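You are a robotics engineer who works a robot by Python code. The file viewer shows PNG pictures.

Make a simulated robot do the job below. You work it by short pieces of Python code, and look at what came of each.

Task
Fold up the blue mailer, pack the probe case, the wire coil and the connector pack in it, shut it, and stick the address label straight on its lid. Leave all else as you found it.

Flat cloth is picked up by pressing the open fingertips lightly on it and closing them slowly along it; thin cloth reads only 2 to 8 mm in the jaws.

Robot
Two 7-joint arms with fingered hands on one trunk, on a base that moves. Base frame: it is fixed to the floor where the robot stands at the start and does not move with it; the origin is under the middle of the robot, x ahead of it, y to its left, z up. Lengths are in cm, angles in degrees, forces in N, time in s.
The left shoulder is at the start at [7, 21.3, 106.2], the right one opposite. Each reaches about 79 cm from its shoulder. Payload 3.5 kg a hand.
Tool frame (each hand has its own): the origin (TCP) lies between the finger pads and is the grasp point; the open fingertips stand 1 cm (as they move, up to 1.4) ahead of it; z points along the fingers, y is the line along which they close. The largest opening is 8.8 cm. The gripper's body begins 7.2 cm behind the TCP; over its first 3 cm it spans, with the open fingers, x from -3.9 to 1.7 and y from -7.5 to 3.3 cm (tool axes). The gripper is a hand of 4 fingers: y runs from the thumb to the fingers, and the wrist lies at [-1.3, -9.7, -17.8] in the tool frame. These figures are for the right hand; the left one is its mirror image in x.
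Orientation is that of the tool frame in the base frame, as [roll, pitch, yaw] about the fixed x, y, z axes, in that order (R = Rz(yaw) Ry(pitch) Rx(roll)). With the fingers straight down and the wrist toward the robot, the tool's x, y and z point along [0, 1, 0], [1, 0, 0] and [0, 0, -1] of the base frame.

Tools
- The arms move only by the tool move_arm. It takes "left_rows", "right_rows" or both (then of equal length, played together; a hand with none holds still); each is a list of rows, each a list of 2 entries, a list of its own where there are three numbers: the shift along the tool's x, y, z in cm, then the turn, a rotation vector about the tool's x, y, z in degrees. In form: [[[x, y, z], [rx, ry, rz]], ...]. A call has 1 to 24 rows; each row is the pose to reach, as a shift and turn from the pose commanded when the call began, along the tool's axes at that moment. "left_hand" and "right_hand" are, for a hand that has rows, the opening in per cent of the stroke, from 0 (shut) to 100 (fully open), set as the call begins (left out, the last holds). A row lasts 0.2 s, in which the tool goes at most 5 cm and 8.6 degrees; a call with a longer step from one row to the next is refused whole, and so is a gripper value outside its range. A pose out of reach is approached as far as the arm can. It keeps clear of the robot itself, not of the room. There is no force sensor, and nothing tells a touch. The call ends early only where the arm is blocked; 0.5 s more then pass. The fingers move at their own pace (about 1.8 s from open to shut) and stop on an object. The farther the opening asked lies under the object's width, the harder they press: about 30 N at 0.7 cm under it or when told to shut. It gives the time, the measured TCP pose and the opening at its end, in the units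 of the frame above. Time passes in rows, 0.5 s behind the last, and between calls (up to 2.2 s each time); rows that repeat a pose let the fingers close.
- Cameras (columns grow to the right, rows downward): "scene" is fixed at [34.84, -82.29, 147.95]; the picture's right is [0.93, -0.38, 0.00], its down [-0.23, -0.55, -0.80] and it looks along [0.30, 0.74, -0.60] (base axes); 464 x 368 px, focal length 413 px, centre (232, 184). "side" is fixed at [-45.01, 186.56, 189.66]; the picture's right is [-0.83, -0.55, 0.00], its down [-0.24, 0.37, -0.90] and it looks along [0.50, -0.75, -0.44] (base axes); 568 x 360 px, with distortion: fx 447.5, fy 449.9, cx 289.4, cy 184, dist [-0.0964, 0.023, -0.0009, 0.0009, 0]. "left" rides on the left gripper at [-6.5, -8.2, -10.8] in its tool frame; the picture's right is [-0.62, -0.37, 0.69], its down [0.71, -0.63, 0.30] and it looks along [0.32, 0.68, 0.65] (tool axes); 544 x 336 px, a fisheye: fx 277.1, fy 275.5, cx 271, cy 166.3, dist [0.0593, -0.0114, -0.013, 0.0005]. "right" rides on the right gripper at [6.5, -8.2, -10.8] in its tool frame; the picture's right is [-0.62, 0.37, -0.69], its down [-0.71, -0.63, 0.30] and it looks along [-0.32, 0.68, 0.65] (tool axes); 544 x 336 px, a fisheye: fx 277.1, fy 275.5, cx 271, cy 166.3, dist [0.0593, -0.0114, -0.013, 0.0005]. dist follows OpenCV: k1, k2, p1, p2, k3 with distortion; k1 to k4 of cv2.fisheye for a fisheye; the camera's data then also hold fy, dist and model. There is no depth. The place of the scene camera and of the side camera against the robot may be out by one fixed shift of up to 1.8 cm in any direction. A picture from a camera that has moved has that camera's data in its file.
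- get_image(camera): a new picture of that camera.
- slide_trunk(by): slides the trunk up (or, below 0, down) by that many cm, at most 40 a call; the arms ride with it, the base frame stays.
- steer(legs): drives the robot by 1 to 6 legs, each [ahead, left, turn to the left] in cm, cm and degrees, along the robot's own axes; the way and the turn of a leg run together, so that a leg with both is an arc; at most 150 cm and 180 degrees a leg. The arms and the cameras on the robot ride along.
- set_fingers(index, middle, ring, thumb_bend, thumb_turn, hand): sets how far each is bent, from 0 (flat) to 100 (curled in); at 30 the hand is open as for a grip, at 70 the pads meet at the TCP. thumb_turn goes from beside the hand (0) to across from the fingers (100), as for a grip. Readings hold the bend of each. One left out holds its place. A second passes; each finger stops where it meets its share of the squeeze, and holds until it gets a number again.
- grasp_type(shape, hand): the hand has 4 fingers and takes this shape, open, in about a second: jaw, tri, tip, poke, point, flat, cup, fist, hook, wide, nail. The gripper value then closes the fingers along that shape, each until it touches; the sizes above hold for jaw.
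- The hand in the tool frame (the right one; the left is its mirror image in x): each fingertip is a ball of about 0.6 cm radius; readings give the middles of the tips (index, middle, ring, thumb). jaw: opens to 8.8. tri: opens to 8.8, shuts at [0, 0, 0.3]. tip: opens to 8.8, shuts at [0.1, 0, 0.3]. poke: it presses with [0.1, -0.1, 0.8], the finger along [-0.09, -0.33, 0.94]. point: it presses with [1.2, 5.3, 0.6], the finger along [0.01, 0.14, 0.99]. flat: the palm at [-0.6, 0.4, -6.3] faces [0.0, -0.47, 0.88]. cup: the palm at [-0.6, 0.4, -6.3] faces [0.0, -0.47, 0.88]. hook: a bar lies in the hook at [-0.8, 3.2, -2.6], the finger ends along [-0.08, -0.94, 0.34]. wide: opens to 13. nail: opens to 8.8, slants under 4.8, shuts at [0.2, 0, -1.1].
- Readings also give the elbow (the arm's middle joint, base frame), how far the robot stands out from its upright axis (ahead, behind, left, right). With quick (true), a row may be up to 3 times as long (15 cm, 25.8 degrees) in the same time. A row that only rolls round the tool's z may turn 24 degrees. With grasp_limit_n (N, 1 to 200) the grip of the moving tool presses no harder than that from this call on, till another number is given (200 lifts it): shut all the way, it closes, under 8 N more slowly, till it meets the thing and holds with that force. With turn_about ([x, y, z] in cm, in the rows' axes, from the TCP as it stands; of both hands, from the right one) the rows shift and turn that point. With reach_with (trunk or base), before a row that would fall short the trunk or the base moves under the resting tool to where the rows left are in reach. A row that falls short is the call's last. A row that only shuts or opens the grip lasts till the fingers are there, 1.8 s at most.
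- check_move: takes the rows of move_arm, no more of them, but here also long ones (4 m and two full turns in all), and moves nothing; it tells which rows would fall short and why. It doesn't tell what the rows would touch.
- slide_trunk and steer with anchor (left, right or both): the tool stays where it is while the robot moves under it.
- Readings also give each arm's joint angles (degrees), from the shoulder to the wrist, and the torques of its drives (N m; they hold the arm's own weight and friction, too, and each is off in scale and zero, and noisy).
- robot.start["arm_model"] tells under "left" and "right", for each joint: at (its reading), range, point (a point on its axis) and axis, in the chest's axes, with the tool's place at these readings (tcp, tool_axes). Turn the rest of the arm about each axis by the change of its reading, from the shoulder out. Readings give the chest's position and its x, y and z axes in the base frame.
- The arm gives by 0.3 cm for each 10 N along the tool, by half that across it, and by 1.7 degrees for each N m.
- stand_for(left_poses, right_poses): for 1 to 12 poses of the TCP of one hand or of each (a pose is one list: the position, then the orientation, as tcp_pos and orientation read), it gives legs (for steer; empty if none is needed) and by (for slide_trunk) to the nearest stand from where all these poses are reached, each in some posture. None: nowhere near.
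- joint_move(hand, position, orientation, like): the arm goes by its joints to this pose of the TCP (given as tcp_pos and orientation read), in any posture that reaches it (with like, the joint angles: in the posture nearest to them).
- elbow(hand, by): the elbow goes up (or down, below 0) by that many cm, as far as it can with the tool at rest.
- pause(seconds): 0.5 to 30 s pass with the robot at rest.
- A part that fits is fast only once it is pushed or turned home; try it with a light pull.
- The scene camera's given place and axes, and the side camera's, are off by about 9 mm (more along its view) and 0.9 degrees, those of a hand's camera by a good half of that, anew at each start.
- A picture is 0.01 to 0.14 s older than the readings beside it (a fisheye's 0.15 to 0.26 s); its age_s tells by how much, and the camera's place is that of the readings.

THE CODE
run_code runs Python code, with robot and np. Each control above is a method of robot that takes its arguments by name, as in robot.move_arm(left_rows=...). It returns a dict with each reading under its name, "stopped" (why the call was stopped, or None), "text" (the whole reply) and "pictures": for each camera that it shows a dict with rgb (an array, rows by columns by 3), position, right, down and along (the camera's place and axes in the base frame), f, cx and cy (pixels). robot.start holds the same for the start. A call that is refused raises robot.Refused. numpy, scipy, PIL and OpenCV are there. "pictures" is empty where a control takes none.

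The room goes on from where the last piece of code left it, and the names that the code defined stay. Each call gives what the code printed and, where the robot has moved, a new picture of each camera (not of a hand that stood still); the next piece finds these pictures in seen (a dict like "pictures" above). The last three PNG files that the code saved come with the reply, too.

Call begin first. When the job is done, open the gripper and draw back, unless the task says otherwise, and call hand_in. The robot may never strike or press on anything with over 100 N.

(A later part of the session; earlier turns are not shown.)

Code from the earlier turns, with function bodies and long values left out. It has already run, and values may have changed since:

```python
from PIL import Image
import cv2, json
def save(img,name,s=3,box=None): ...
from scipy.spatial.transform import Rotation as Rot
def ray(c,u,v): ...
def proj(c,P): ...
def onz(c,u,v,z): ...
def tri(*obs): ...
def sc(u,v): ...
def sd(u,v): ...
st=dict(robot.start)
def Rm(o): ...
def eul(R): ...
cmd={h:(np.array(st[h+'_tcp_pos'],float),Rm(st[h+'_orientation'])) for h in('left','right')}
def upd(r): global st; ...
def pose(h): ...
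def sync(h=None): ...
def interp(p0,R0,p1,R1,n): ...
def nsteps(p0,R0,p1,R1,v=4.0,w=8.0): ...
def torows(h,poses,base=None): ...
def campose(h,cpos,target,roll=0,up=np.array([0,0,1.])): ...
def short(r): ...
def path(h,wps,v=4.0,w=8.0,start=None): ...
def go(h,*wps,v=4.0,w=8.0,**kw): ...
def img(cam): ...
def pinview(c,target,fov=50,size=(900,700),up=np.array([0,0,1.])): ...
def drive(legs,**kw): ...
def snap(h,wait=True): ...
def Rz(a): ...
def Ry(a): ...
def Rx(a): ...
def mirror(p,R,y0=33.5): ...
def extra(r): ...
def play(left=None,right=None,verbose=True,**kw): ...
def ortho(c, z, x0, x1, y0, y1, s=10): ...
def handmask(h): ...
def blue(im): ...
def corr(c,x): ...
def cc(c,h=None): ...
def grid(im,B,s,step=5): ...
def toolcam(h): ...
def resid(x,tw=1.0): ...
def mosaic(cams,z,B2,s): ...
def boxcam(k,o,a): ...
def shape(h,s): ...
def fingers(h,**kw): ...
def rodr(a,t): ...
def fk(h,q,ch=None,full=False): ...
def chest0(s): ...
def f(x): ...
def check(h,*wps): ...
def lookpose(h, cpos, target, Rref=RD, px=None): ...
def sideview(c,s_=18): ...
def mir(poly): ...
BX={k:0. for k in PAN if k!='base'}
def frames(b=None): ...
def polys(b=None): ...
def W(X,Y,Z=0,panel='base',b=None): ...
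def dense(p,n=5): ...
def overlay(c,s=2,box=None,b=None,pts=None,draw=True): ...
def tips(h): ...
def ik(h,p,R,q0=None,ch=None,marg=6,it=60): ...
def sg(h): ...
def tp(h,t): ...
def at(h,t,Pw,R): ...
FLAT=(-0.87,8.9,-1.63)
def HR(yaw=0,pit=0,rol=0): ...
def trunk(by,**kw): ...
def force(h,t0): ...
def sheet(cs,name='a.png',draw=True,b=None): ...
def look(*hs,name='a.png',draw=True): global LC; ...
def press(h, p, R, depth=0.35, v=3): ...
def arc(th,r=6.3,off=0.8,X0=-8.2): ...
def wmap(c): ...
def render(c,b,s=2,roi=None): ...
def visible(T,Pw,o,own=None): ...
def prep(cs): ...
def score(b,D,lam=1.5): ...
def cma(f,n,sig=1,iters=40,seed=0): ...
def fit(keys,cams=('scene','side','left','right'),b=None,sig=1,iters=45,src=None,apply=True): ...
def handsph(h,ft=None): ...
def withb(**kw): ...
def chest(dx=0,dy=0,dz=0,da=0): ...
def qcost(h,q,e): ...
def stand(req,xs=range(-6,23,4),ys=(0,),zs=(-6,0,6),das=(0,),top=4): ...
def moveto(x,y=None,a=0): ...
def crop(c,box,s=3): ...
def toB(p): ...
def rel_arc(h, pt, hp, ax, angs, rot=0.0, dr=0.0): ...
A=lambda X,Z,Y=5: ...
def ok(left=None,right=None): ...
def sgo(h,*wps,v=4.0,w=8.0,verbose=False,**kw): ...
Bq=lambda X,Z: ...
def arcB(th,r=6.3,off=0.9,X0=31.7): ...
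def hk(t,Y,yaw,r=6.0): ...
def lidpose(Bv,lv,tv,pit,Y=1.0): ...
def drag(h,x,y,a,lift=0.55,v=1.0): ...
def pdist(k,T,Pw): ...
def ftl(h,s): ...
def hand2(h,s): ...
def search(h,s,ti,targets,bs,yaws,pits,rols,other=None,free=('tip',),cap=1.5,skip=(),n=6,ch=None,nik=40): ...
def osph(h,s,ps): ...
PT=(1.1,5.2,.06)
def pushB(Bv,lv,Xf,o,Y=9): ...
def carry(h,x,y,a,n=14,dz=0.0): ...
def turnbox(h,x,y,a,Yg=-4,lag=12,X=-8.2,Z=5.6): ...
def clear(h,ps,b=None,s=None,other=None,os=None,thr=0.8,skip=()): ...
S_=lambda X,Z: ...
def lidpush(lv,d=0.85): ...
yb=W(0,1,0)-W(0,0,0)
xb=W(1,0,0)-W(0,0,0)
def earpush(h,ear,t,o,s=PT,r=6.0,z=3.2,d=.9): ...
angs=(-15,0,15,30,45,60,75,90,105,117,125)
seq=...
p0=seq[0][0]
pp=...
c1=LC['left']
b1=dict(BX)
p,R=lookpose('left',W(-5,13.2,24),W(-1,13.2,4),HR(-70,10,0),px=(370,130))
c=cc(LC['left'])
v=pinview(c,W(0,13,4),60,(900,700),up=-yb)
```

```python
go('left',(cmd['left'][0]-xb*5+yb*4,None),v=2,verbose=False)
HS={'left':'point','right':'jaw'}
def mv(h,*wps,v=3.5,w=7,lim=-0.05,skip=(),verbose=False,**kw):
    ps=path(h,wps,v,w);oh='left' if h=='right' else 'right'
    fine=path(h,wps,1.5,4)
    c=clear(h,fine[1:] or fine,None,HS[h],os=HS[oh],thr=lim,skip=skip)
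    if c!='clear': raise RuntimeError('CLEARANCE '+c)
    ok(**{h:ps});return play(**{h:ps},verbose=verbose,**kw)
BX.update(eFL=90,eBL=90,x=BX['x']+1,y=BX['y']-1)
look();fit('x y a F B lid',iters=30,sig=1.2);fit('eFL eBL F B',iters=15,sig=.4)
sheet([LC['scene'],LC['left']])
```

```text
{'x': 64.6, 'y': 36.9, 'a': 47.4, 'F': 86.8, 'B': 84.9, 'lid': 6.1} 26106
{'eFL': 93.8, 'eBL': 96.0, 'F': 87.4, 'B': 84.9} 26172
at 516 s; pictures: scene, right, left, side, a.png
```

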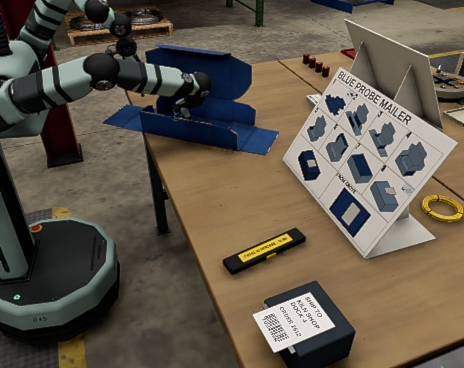

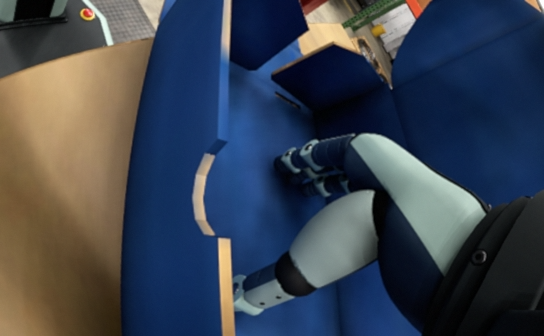

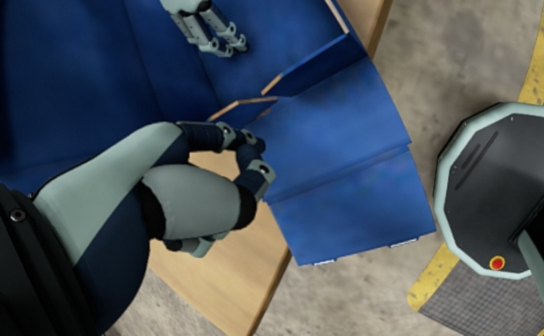

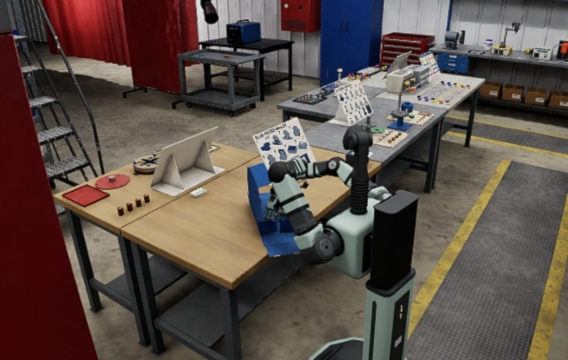

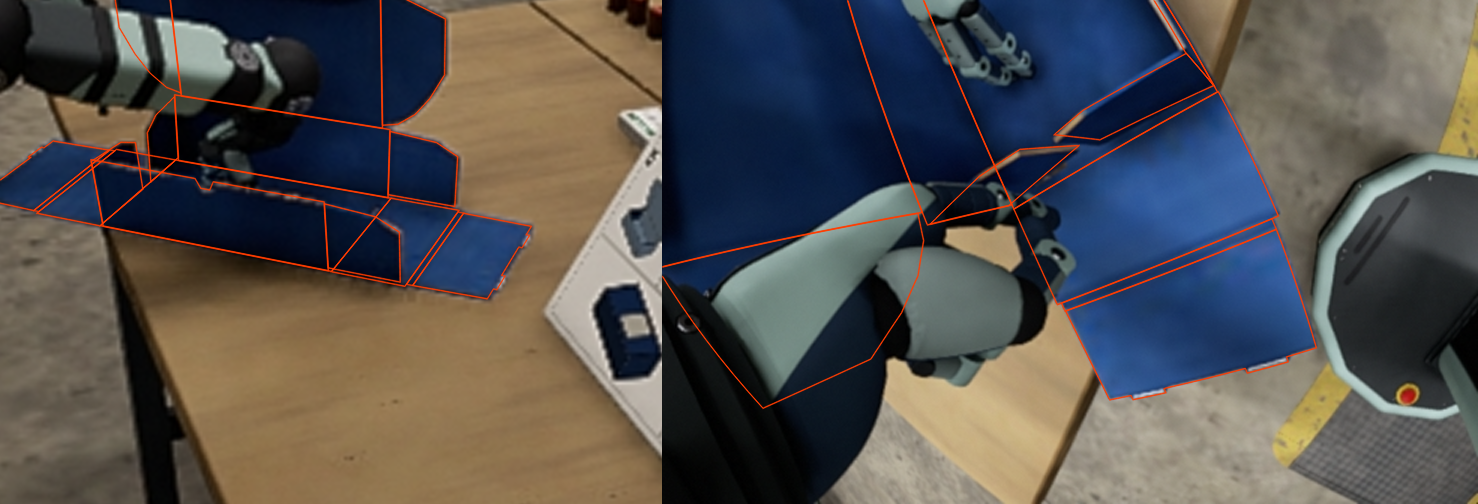

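```python
BX.update(eFL=91,eBL=92)
yb=W(0,1,0)-W(0,0,0);xb=W(1,0,0)-W(0,0,0)
hold=(W(-0.5,-3.5,1.15),HR(60,0))
Rf=HR(-90,-3)
Lq=[at('left',FLAT,W(-1,31.5,-2.6),Rf),at('left',FLAT,W(-1,20,9),Rf),(W(-1,15,12),HR(-90,-25)),(W(-1,12.8,3),HR(-90,0))]
stand({'left':Lq,'right':[hold]},xs=(-6,0,6),ys=(-20,-10,0),zs=(0,7),das=(0,15,30),top=5)
```

```text
(np.float64(3.4), 6, -20, 7, 30, [136, 136, 123, 106, 72])
(np.float64(4.0), 0, -20, 7, 30, [127, 123, 108, 89, 53])
(np.float64(4.9), 0, -20, 0, 30, [132, 122, 108, 91, 53])
(np.float64(5.3), 0, -10, 7, 30, [134, 124, 107, 83, 53])
(np.float64(12.6), 0, 0, 7, 30, [134, 119, 98, 63, 53])
at 516 s; pictures: none, as the robot has not moved
```

```python
go('right',(cmd['right'][0]+[0,0,2],None),verbose=False)
mv('right',(W(-2,-5,11),HR(60,0)))
mv('left',(W(-3,21,13),HR(-80,0)))
trunk(6,anchor='both')
def moveto(x,y=None,a=0,**kw):
    x0,y0,a0=st['robot x, y, heading'];y=y0 if y is None else y
    d=Rz(-a0)@np.array([x-x0,y-y0,0])
    if abs(a-a0)>3: return drive([[float(d[0]),float(d[1]),0],[0,0,float(a-a0)]],**kw)
    return drive([[float(d[0]),float(d[1]),float(a-a0)]],**kw)
moveto(6,43,5,anchor='both');moveto(4,33,20,anchor='both')
print(st['left_joint angles'],st['right_joint angles'])
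shape('left','flat');HS['left']='flat'
```

```text
Traceback (most recent call last):
  File "code86", line 3, in <module>
    mv('right',(W(-2,-5,11),HR(60,0)))
    ~~^^^^^^^^^^^^^^^^^^^^^^^^^^^^^^^^
  File "code84", line 9, in mv
    ok(**{h:ps});return play(**{h:ps},verbose=verbose,**kw)
    ~~^^^^^^^^^^
  File "code45", line 7, in ok
    if 'short' in t: raise RuntimeError('CHECK: '+' | '.join(l for l in t.split('\n') if 'short' in l)[:600])
                     ^^^^^^^^^^^^^^^^^^^^^^^^^^^^^^^^^^^^^^^^^^^^^^^^^^^^^^^^^^^^^^^^^^^^^^^^^^^^^^^^^^^^^^^^
RuntimeError: CHECK: right hand would fall short: row 2, 3, 4 (row 2: the arm is stretched; short by 1.4 cm and 1.0 degrees; no clear posture reaches the last pose from here; it does with the base 10.0 cm ahead and 0.0 to the left; it does with the tool turned by [9.0, -29.0, 0.0] degrees about the base axes; with reach_with the robot looks for a place from which the rows are in reach)
at 519 s; pictures: scene, right, side
```

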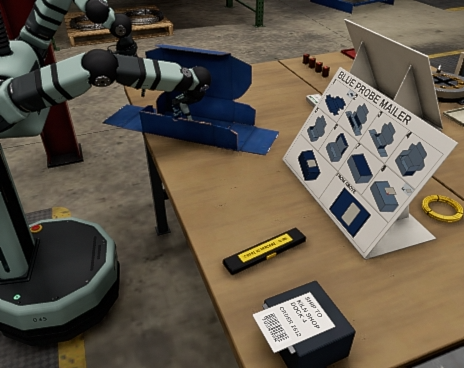

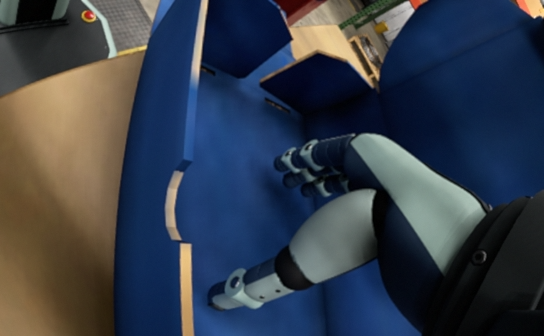

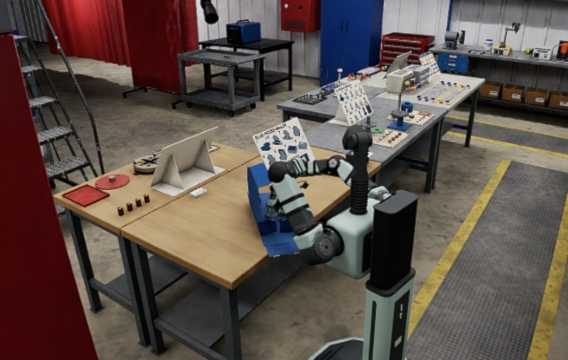

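```python
def moveto(x,y=None,a=0,**kw):
    x0,y0,a0=st['robot x, y, heading'];y=y0 if y is None else y
    d=Rz(-a0)@np.array([x-x0,y-y0,0])
    if abs(a-a0)>3: return drive([[0,0,float(a-a0)],[*map(float,(Rz(a0-a)@d)[:2]),0]],**kw)
    return drive([[float(d[0]),float(d[1]),float(a-a0)]],**kw)
mv('left',(W(-3,21,13),HR(-80,0)))
moveto(6,43,5,anchor='both');trunk(6,anchor='both');moveto(4,33,20,anchor='both')
print(st['left_joint angles'],st['right_joint angles'])
shape('left','flat');HS['left']='flat'
```

```text
t=528.5 stop=None
 left: [47.02 48.98 93.16] [-179.9    0.    57.4] w=0.0 err=[0. 0. 0.] rot=[0. 0. 0.]
 right: [63.1  37.12 82.53] [-179.8    0.4 -167.7] w=8.06 err=[0. 0. 0.] rot=[0. 0. 0.] [6.04, 43.12, 4.8]
t=530.2 stop=None
 left: [47.18 49.29 93.02] [-179.9   -0.2   57.2] w=0.0 err=[0. 0. 0.] rot=[0. 0. 0.]
 right: [63.13 37.13 82.5 ] [ 180.     0.3 -168. ] w=8.06 err=[0. 0. 0.] rot=[0. 0. 0.] [9.77, 43.22, 106.18]
t=535.6 stop=None
 left: [47.22 49.03 92.93] [-179.8   -0.4   57.4] w=0.0 err=[0. 0. 0.] rot=[0. 0. 0.]
 right: [63.22 36.9  82.29] [-179.8    0.4 -167.6] w=8.06 err=[0. 0. 0.] rot=[0. 0. 0.] [4.34, 32.68, 20.1]
[135.3, 28.0, 59.9, 121.8, 35.1, -2.9, -44.5] [124.7, 22.9, 15.8, 85.2, -13.9, -39.1, -84.2]
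at 537 s; pictures: scene, left, side
```

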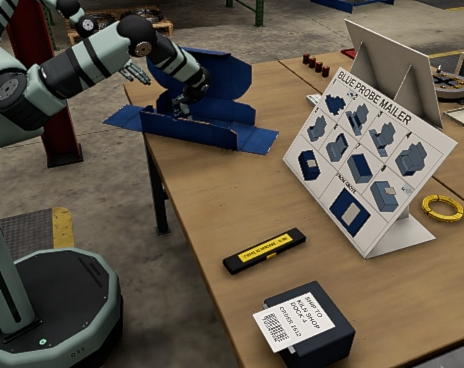

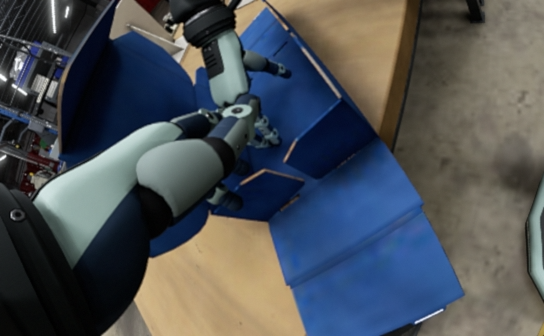

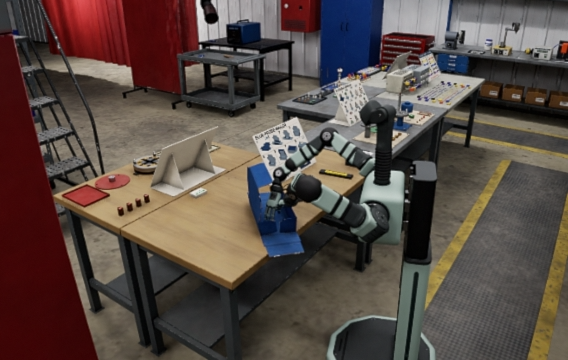

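```python
look();fit('x y a F B lid',iters=20,sig=.5)
yb=W(0,1,0)-W(0,0,0);xb=W(1,0,0)-W(0,0,0)
hold=(W(-0.5,-3.5,1.15),HR(60,0));press('right',*hold,1.0)
def sideb(sd,S,psi,**kw): return withb(**{'S'+sd:S,'sp'+sd:psi/2,'I'+sd:psi/2},**kw)
def sidepush(h,S,psi,R,s=FLAT,rho=5.3,X=-1.0,d=.95):
    sd='L' if h=='left' else 'R';b=sideb(sd,S,psi)
    return at(h,s,W(X,(21.55+rho)*-sg(h),-d,'I'+sd,b),R),b
Rf=HR(-90,-3)
Aq=lambda Y,Z:at('left',FLAT,W(-1,Y,Z),Rf)
mv('left',Aq(24,9),Aq(31.5,4),Aq(31.5,-3.2));sync('left')
mv('left',Aq(27,-3.2),v=1.5)
seq=[sidepush('left',S,psi,Rf,d=d) for S,psi,d in((0,3,2.1),(8,12,1.5),(18,22,1.0),(30,28,.95),(45,30,.95),(60,32,.95))]
print(clear('left',[s[0] for s in seq],[s[1] for s in seq],'flat',os='jaw'))
sgo('left',*[s[0] for s in seq],v=1.2,verbose=True)
BX.update(SL=60,spL=15,IL=15);look();fit('x y a SL spL IL',iters=25,sig=.8);sheet([LC['scene'],LC['right']])
```

```text
{'x': 64.9, 'y': 36.8, 'a': 47.4, 'F': 86.2, 'B': 85.8, 'lid': 4.6} 22374
press right [-0.01 -0.05  0.75] tips z [80.89 80.83 81.15 80.81] F [-0.24 -3.14 16.44]
Traceback (most recent call last):
  File "code88", line 12, in <module>
    mv('left',Aq(27,-3.2),v=1.5)
    ~~^^^^^^^^^^^^^^^^^^^^^^^^^^
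  File "code84", line 8, in mv
    if c!='clear': raise RuntimeError('CLEARANCE '+c)
                   ^^^^^^^^^^^^^^^^^^^^^^^^^^^^^^^^^^
RuntimeError: CLEARANCE IL/f0:-0.5@2 IL/f1:-0.3@2 IL/f2:-0.2@2
at 547 s; pictures: scene, right, left, side
```

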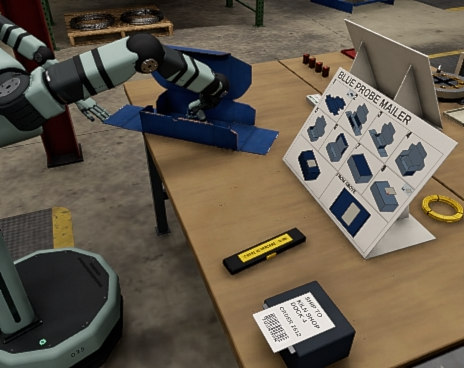

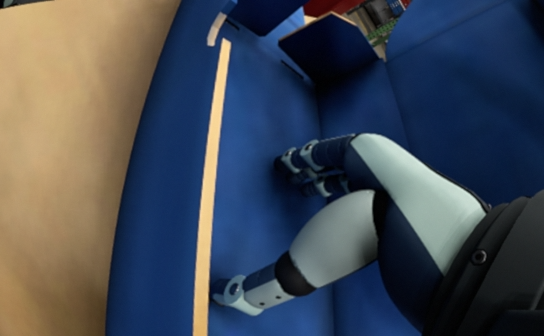

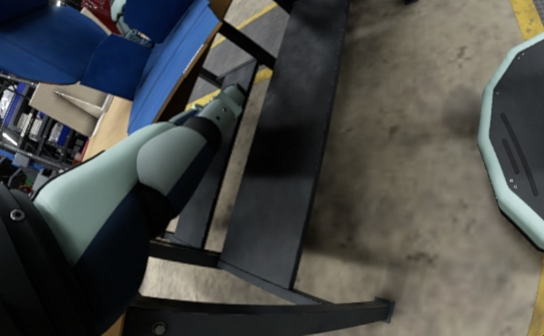

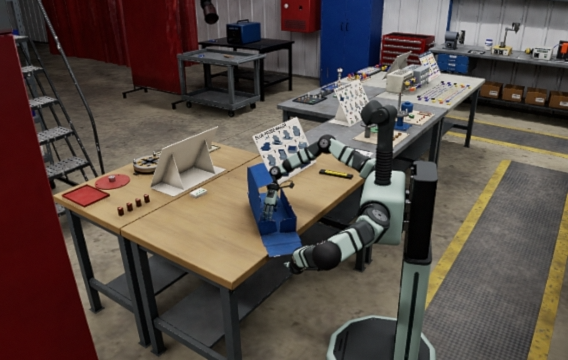

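```python
go('left',Aq(31,-3.8),Aq(27,-3.8),v=1.5,verbose=False)
seq=[sidepush('left',S,psi,Rf,d=d) for S,psi,d in((0,3,2.9),(8,12,2.0),(18,22,1.3),(30,28,1.0),(45,30,.95),(60,32,.95))]
print(clear('left',[s[0] for s in seq],[s[1] for s in seq],'flat',os='jaw'))
sgo('left',*[s[0] for s in seq],v=1.2,verbose=True)
BX.update(SL=60,spL=15,IL=15);look();fit('x y a SL spL IL',iters=25,sig=.8);sheet([LC['scene'],LC['right']])
```

```text
IL/f0:-0.5@0 IL/f1:-0.4@0 IL/f2:-0.2@0 IL/tip1:0.1@4 IL/tip0:0.6@3 IL/tip2:0.6@3
t=556.5 stop=None
 left: [43.69 53.63 90.85] [176.9  -0.4  47.2] w=8.06 err=[-0.21  0.14  0.19] rot=[ 0.23 -0.34 -0.18]
 right: [66.93 34.1  81.03] [ 178.9    1.  -162.4] w=7.69 err=[-0.16  0.08  0.8 ] rot=[ 1.35 -0.62  0.23]
{'x': 65.0, 'y': 36.7, 'a': 47.2, 'SL': 63.5, 'spL': 22.4, 'IL': -5.0} 14596
at 557 s; pictures: scene, left, side, a.png
```

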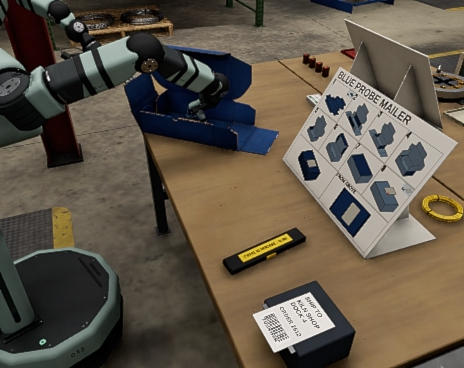

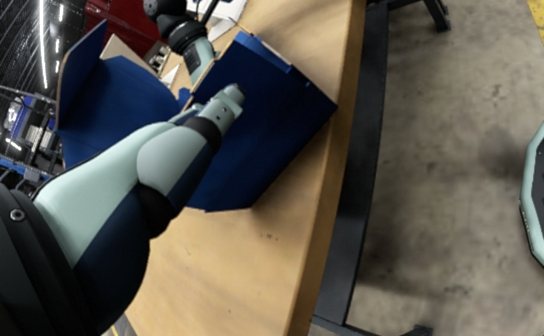

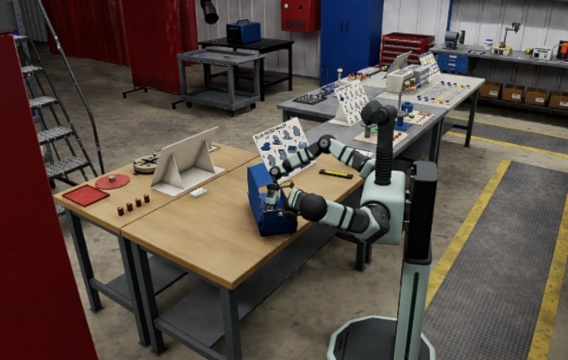

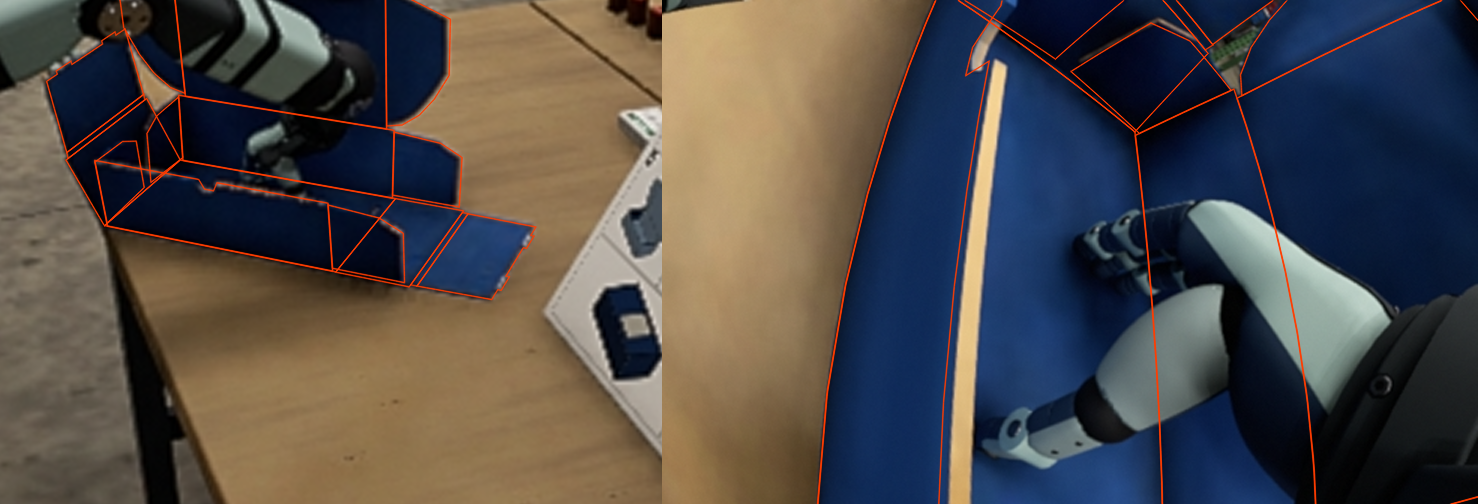

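```python
seq=[sidepush('left',S,psi,HR(-90,pt)) for S,psi,pt in((75,22,-3),(88,25,-3),(91,40,-3),(91,55,-2),(91,70,0),(91,85,3),(91,100,6))]
print(clear('left',[s[0] for s in seq],[s[1] for s in seq],'flat',os='jaw',thr=1.2))
sgo('left',*[s[0] for s in seq[:3]],v=1.0,verbose=True)
BX.update(SL=90,spL=20,IL=20);look();fit('x y a SL spL IL',iters=15,sig=.6);c1=LC['scene'];b1=dict(BX)
sgo('left',*[s[0] for s in seq[3:]],v=.9,verbose=True)
BX.update(SL=90,spL=50,IL=50);look();fit('x y a SL spL IL F B',iters=25,sig=.6)
Image.fromarray(np.hstack([overlay(cc(c1),4,(90,50,220,150),b=b1),overlay(cc(LC['scene']),4,(90,50,220,150),draw=False),cv2.resize(LC['right']['rgb'][:200,150:400],(500,400))])).save('a.png')
```

```text
IL/tip1:0.1@0 IL/tip0:0.5@6 IL/tip2:0.5@6 IL/f1:0.9@6
t=561.9 stop=None
 left: [49.74 48.25 90.97] [176.7  -0.3  47.1] w=8.06 err=[-0.16  0.11  0.  ] rot=[ 0.02 -0.42 -0.14]
 right: [66.92 34.11 81.02] [ 178.6    1.  -162.3] w=7.58 err=[-0.17  0.09  0.79] rot=[ 1.64 -0.53  0.33]
{'x': 64.9, 'y': 36.8, 'a': 47.0, 'SL': 91.7, 'spL': 20.6, 'IL': 15.6} 14978
t=566.6 stop=None
 left: [51.79 46.47 87.75] [-174.3   -0.5   47.3] w=8.06 err=[-0.08  0.15  0.28] rot=[ 0.16 -0.56  0.06]
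 right: [66.97 34.08 81.01] [ 178.8    1.  -162.4] w=7.55 err=[-0.12  0.06  0.78] rot=[ 1.45 -0.59  0.23]
{'x': 64.9, 'y': 36.9, 'a': 47.2, 'SL': 91.1, 'spL': 47.2, 'IL': 44.8, 'F': 88.8, 'B': 87.1} 16506
at 567 s; pictures: scene, left, side, a.png
```

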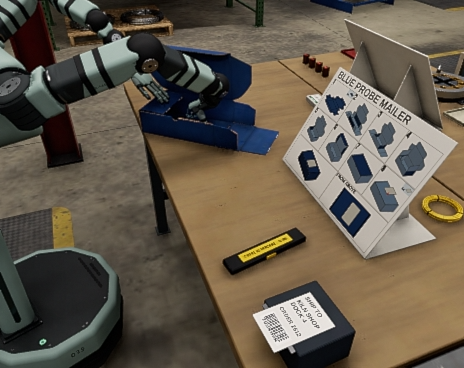

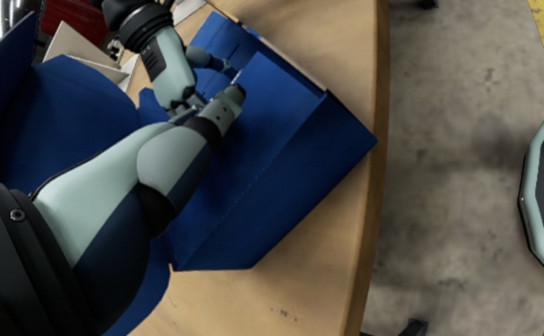

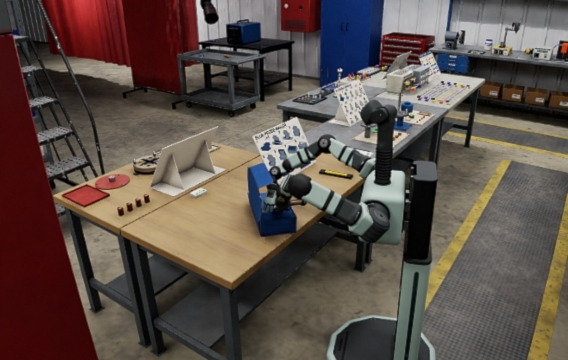

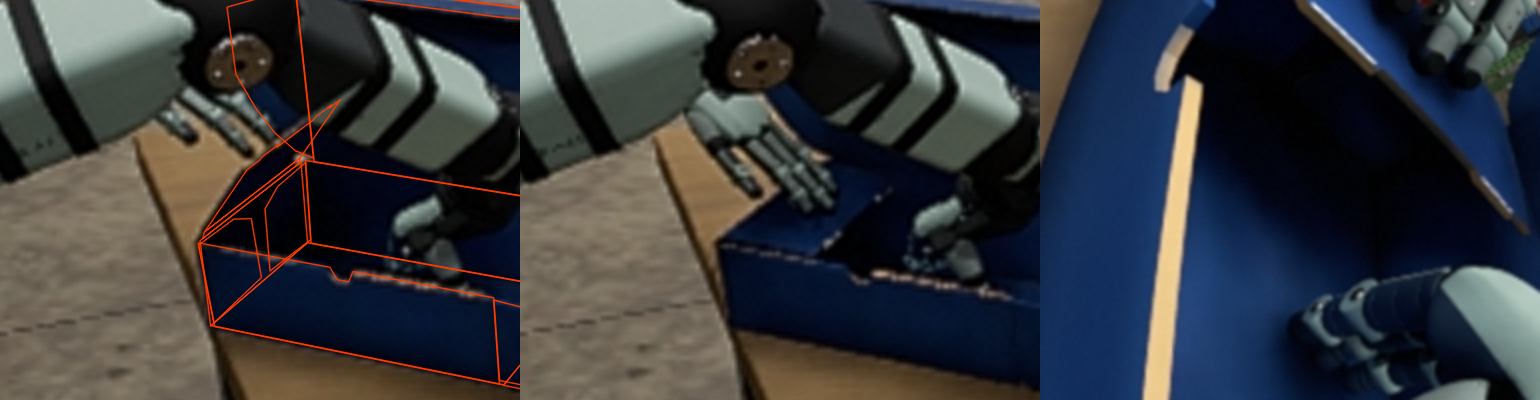

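```python
FB={0:(-.87,8.9,-1.63),10:(-.9,7.65,-.7),20:(-.9,6.35,0.0),30:(-.9,5.05,.35)}
fingers('left',thumb_turn=97,thumb_bend=30);upd(robot.pause(seconds=1.5));print(st['left_fingertips'],toB(tips('left')[3]))
for b_,pt in((10,-5),(20,-14),(30,-22)):
    ps,bb=sidepush('left',91,96,HR(-90,pt),s=FB[b_],rho=5.0)
    go('left',ps,v=.8,w=4,verbose=False)
    fingers('left',index=b_,middle=b_,ring=b_)
    print(b_,st['left_fingertips'][1],toB(tips('left')))
look();fit('SL spL IL',iters=15,sig=.6)
Image.fromarray(np.hstack([overlay(cc(LC['left']),1.2),overlay(cc(LC['scene']),4.03,(90,50,220,150),draw=False)[:403]])).save('a.png')
```

```text
[[-0.93, 8.05, -2.04], [0.97, 9.14, -1.84], [2.69, 8.14, -2.01], [-0.42, -5.03, 0.1]] [-2.31 21.17  8.04]
10 [0.87, 7.72, -0.67] [[-2.69  8.12  8.89]
 [-1.03  7.53  8.62]
 [ 0.72  7.96  9.  ]
 [-2.34 20.16  6.69]]
20 [0.92, 6.32, 0.07] [[-2.69  8.34  8.63]
 [-1.12  7.69  8.55]
 [ 0.3   7.96  8.92]
 [-2.4  18.7   5.77]]
30 [0.9, 4.98, 0.52] [[-2.45  7.65  8.95]
 [-1.05  7.74  8.6 ]
 [ 0.39  7.83  9.12]
 [-2.41 17.15  5.18]]
{'SL': 83.3, 'spL': 68.0, 'IL': 30.4} 16502
at 580 s; pictures: scene, left, side, a.png
```

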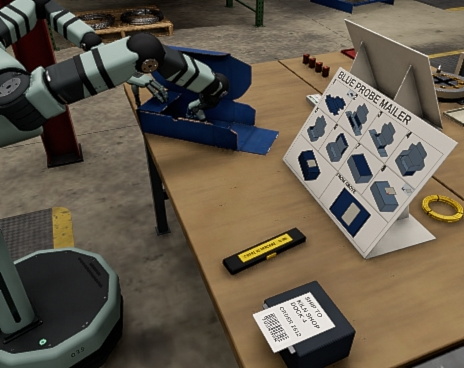

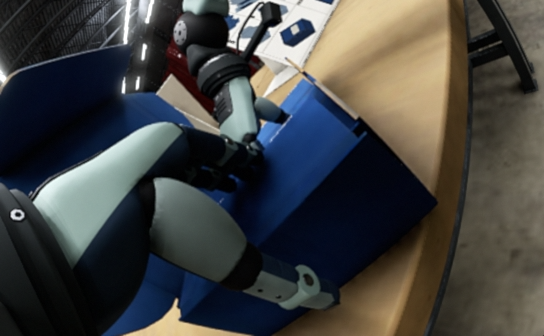

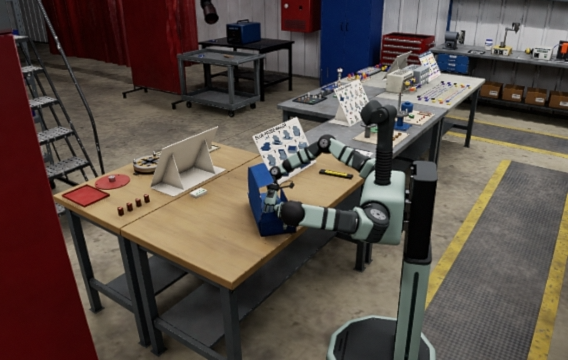

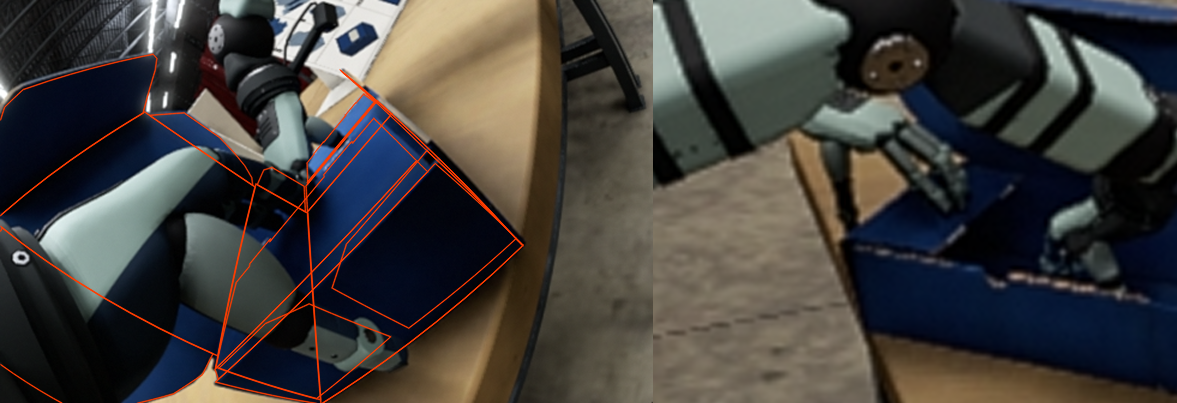

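```python
shape('left','jaw');HS['left']='jaw'
def squeeze_pose(h,psi,zt_,rho,X=-1.0,Yt=14.05,d=.9):
    sd='L' if h=='left' else 'R';s=-sg(h);b=sideb(sd,90,psi)
    f=toB(W(X,(21.55+rho)*s,-d,'I'+sd,b));t=np.array([X,Yt*s,zt_])
    D=np.linalg.norm(f-t);pit=-np.degrees(np.arctan2(f[2]-t[2],abs(f[1]-t[1])))
    R=HR(-90*s,pit);mid=W(*((f+t)/2))
    return (mid-R@tp(h,(-0.9,0,0.3)),R),float(np.clip((D-1.25)/.088,0,100)),b,pit
sch=[(98,5.3,5.0,16.0),(100,5.3,4.9,15.0),(103,5.2,4.8,14.1),(113,4.8,4.8,14.0),(124,4.4,4.8,14.0),(135,4.0,4.9,14.0),(146,3.6,5.0,14.0)]
for psi,z_,rho,Yt in sch:
    ps,pct,b,pit=squeeze_pose('left',psi,z_,rho,Yt=Yt)
    hw=pct*.044+.62;ft=[[-.5,hw,.3],[.9,hw,.3],[2.3,hw,0],[0,-hw,.3]]
    print(psi,round(pct),round(pit),clear('left',ps,b,ft,os='jaw',thr=.3))
for psi,z_,rho,Yt in sch:
    ps,pct,b,pit=squeeze_pose('left',psi,z_,rho,Yt=Yt)
    go('left',ps,v=.7,w=4,verbose=False,left_hand=pct,grasp_limit_n=30)
    print(psi,st['left_gripper_width'],toB(tips('left')[[1,3]]).ravel())
BX.update(SL=90,spL=73,IL=73)
look();fit('x y a SL spL IL',iters=15,sig=.5)
Image.fromarray(np.hstack([overlay(cc(LC['left']),1.2),overlay(cc(LC['scene']),4.03,(90,50,220,150),draw=False)[:403]])).save('a.png')
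```

```text
98 88 -20 IL/tip0:0.1@0 IL/tip1:0.1@0
100 75 -22 IL/tip0:0.1@0 IL/tip1:0.1@0
103 64 -23 SL/tip3:0.1@0 IL/tip0:0.1@0 IL/tip1:0.1@0 IL/tip2:0.3@0
113 60 -20 SL/tip3:-0.0@0 IL/tip0:0.1@0 IL/tip1:0.1@0 IL/tip2:0.3@0
124 56 -16 SL/tip3:-0.0@0 IL/tip0:0.1@0 IL/tip1:0.1@0 IL/tip2:0.2@0
135 50 -12 SL/tip3:-0.0@0 IL/tip0:0.1@0 IL/tip1:0.1@0 IL/tip2:0.2@0
146 43 -8 SL/tip3:-0.0@0 IL/tip0:0.1@0 IL/tip1:0.1@0 IL/tip2:0.2@0 SL/th:0.3@0
98 7.91 [-0.95  7.74  8.7  -1.88 16.1   5.7 ]
100 6.71 [-0.86  7.64  8.58 -1.82 15.34  5.54]
103 4.61 [-0.99  8.44  7.94 -1.86 13.78  5.62]
113 4.7 [-0.98  8.37  7.32 -1.91 13.96  5.17]
124 4.97 [-0.96  8.14  6.53 -1.81 14.09  4.74]
135 4.24 [-1.    8.63  5.75 -1.81 13.88  4.67]
146 3.88 [-0.99  9.12  4.83 -1.82 13.91  4.28]
{'x': 64.9, 'y': 36.8, 'a': 47.3, 'SL': 92.3, 'spL': 79.3, 'IL': 70.1} 13896
at 589 s; pictures: scene, left, side, a.png
```

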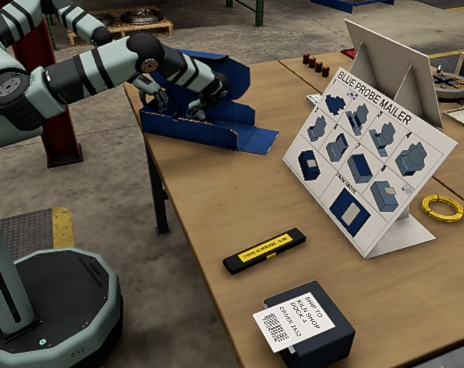

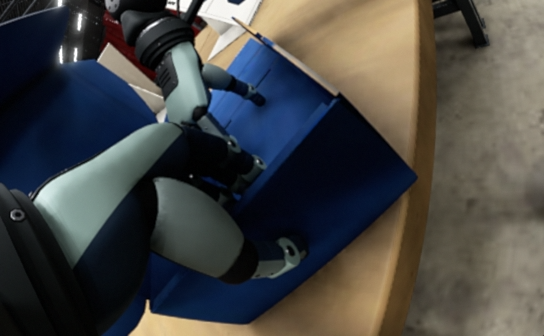

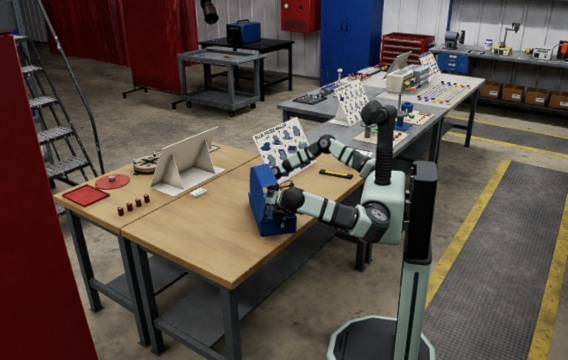

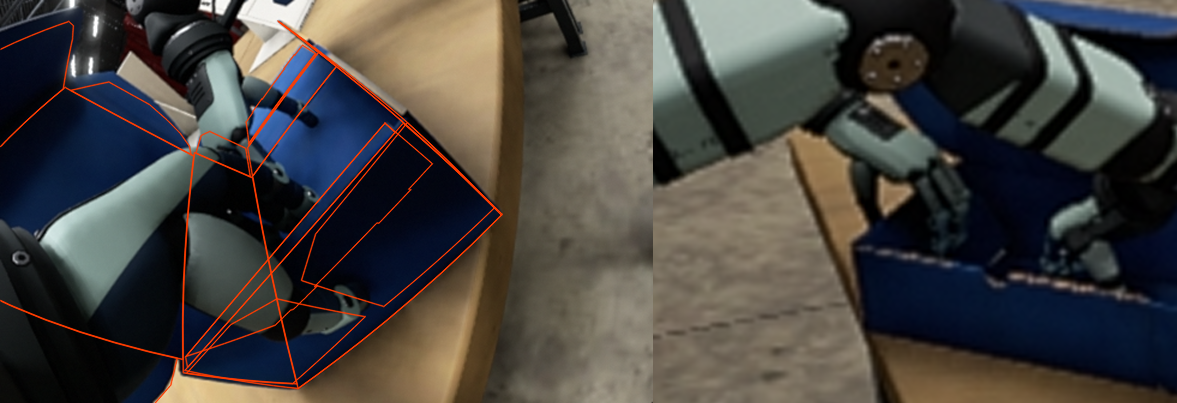

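```python
sch=[(156,3.5,4.9,14.05),(165,3.3,4.8,14.05),(173,3.2,4.7,14.05),(180,3.2,4.7,14.05)]
for psi,z_,rho,Yt in sch:
    ps,pct,b,pit=squeeze_pose('left',psi,z_,rho,Yt=Yt)
    go('left',ps,ps,v=.5,w=3,verbose=False,left_hand=pct,grasp_limit_n=30)
    print(psi,round(pct),round(pit),st['left_gripper_width'],toB(tips('left')[[1,3]]).ravel())
play(left=[cmd['left']]*5,left_hand=0,verbose=False);print(st['left_gripper_width'],toB(tips('left')))
look();Image.fromarray(np.hstack([crop(LC['right'],(150,0,400,168),2.4),overlay(cc(LC['scene']),4.03,(90,50,220,150),draw=False)[:403]])).save('a.png')
```

```text
156 35 -4 2.81 [-0.81 10.48  4.17 -1.7  13.91  4.14]
165 27 -2 2.45 [-0.86 10.75  3.99 -1.71 13.86  3.96]
173 20 -1 2.11 [-0.85 11.01  3.97 -1.68 13.82  3.94]
180 14 4 1.92 [-0.88 10.92  3.83 -1.79 13.91  3.97]
1.95 [[-2.25 10.99  3.64]
 [-0.88 10.93  3.83]
 [ 0.45 11.17  3.99]
 [-1.79 13.92  3.97]]
at 596 s; pictures: scene, left, side, a.png
```

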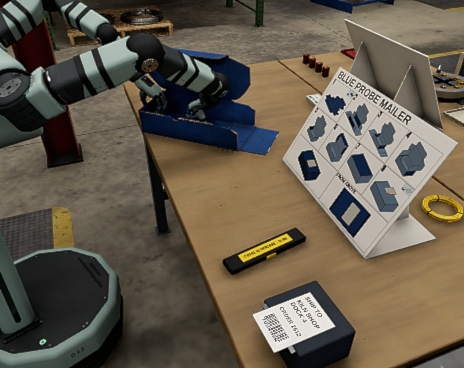

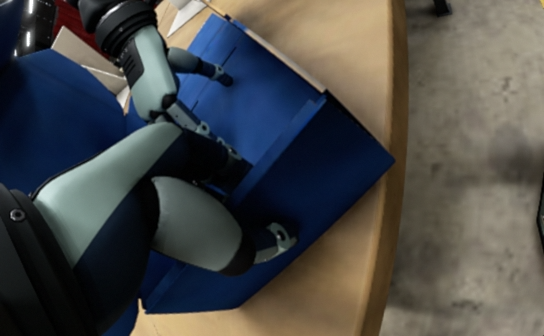

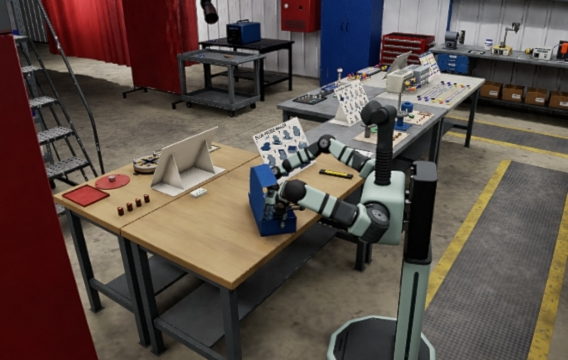

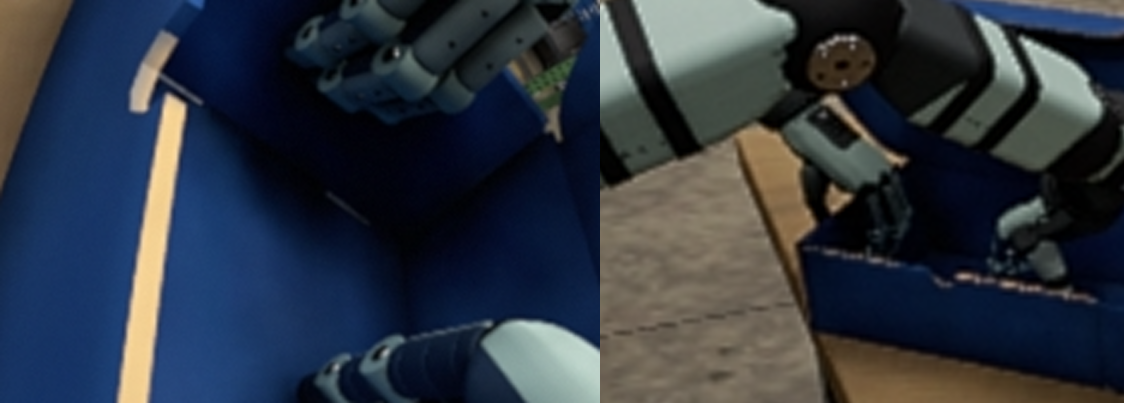

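```python
c=cc(LC['right'])
def onB(c,u,v,z=0.22): return toB(onz(c,u,v,BX['z']+z))
for u,v in((328,193),(370,226),(160,76),(203,104)): print(onB(c,150+u/2.4,v/2.4))
v=pinview(c,W(0,12,1),50,(1100,600));v['h']='right'
im=np.clip((v['rgb']/255.)**0.5*255,0,255).astype(np.uint8);v['rgb']=im
Image.fromarray(overlay(v,1,draw=False,pts=[W(x,12.15,.22) for x in(-5.9,-2.6,2.6,5.9)])).save('a.png')
print(st['left_bend'],st['left_fingertips'])
```

```text
[ 3.06 10.29  0.22]
[ 5.56 10.21  0.22]
[-4.8  10.23  0.22]
[-3.03 10.28  0.22]
[61.0, 60.0, 61.0, 63.0, 100.0] [[-0.34, 1.74, 0.36], [1.03, 1.78, 0.18], [2.36, 1.53, 0.04], [0.11, -1.21, 0.16]]
at 596 s; pictures: a.png
```

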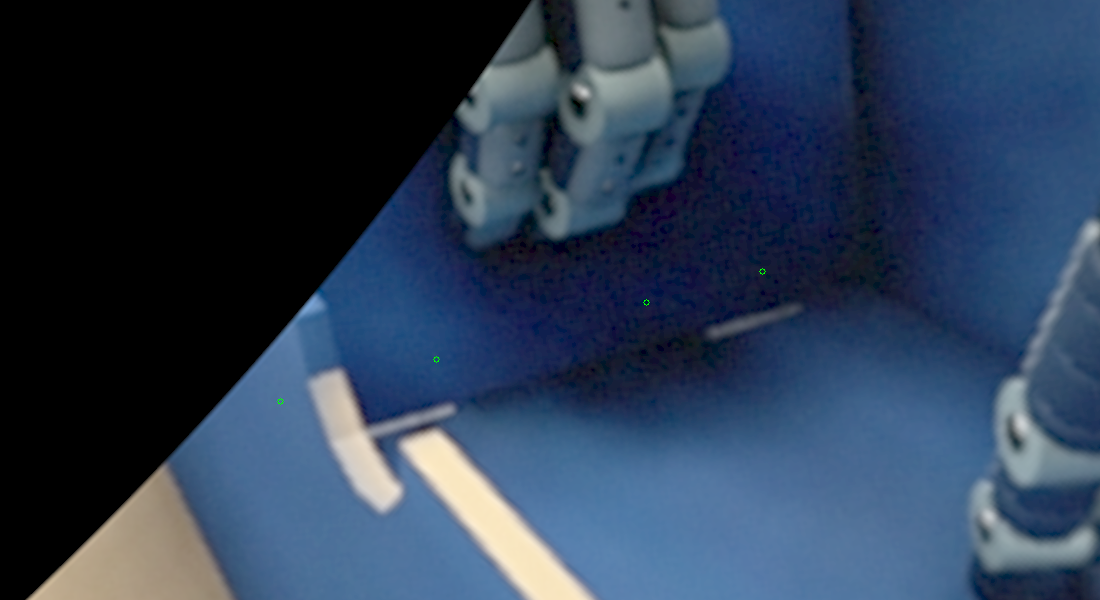

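```python
t0=np.array(st['left_joint torques'])
p0,R0=cmd['left'];print(pose('left')[0]-p0,Rot.from_matrix(pose('left')[1]@R0.T).as_rotvec(degrees=True))
for pit,dz in((4,.4),(-1,.6),(-6,.7),(-11,.8)):
    R=HR(-90,pit);c0=p0+R0@np.array([0,0,.3])
    go('left',(c0-R@np.array([0,0,.3])+[0,0,dz],R),v=.3,w=2,verbose=False)
    c=cc(snap('right'))
    print(pit,st['left_gripper_width'],toB(tips('left')[[1,3]]).ravel(),pose('left')[0]-cmd['left'][0],force('left',t0))
def tabview(c,sd=1):
    v=pinview(c,W(0,12*sd,1),50,(800,440));v['h']='right';v['rgb']=np.clip((v['rgb']/255.)**0.5*255,0,255).astype(np.uint8)
    return overlay(v,1,draw=False,pts=[W(x,12.15*sd,.22) for x in(-5.9,-2.6,2.6,5.9)])
Image.fromarray(tabview(c)).save('a.png')
```

```text
[ 0.07 -0.07  0.65] [-0.39 -1.01 -0.36]
4 1.8 [-0.85 11.23  3.93 -1.81 13.98  4.15] [-0.18  0.1   0.4 ] [-0.01 -0.72 -6.07]
-1 1.59 [-0.89 11.56  3.81 -1.92 13.83  4.02] [-0.21  0.07  0.05] [-2.55  1.36 -8.47]
-6 0.81 [-0.79 12.06  4.01 -1.79 13.62  4.04] [-0.19  0.27  0.01] [ -5.09   3.49 -15.15]
-11 0.77 [-0.79 11.9   4.26 -1.93 13.68  4.01] [-0.13  0.13  0.01] [ -4.87   0.81 -16.41]
at 605 s; pictures: scene, left, side, a.png
```

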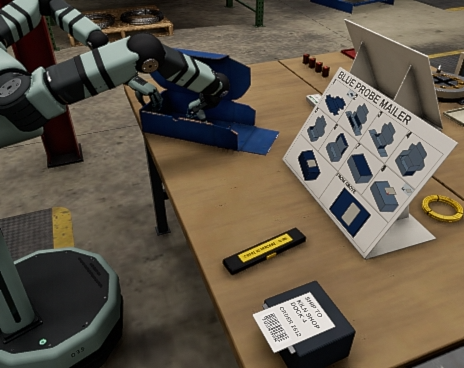

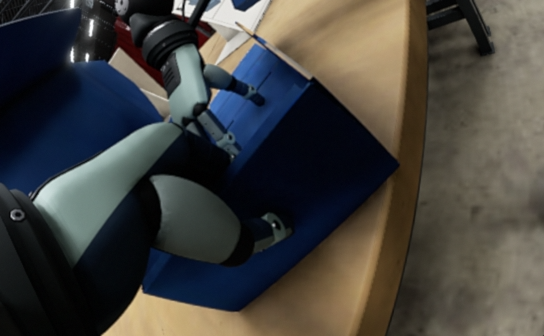

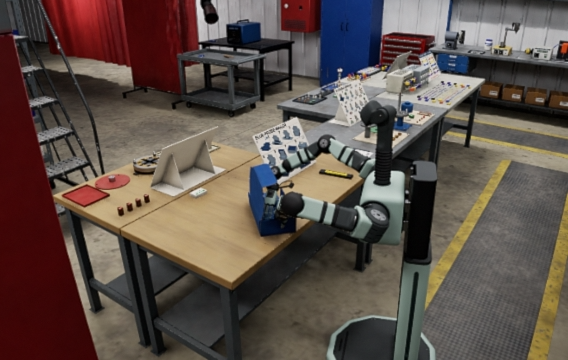

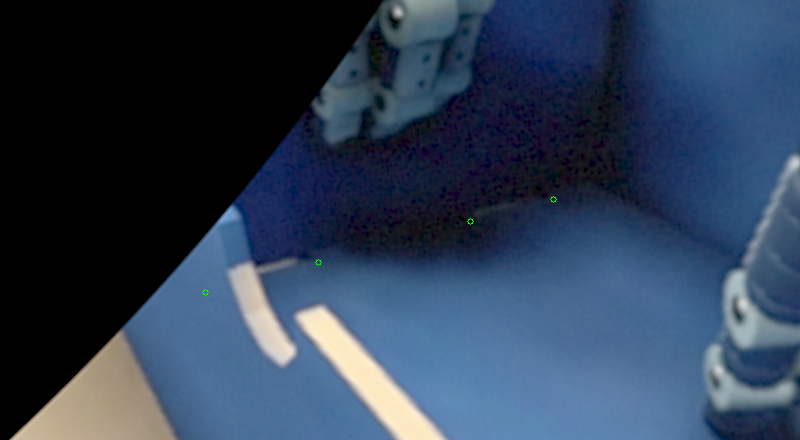

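```python
R=HR(-90,2);go('left',(c0-R@np.array([0,0,.3])+[0,0,.65],R),v=.3,w=3,verbose=False);print(st['left_gripper_width'])
play(left=[cmd['left']]*6,left_hand=45,verbose=False)
go('left',(cmd['left'][0]+[0,0,6]+yb*1,None),v=1.5,verbose=False)
BX.update(SL=90,spL=90,IL=90,eFL=90,eBL=90,F=90,B=89)
mv('left',(W(-3,17,12),HR(-90,0)))
look();fit('x y a SL F B lid',iters=20,sig=.5)
Image.fromarray(np.hstack([tabview(cc(LC['right'])),overlay(cc(LC['left']),1.31)[:440]])).save('a.png')
```

```text
0.69
{'x': 65.0, 'y': 36.9, 'a': 47.6, 'SL': 89.8, 'F': 87.8, 'B': 90.1, 'lid': 6.7} 15989
at 615 s; pictures: scene, left, side, a.png
```

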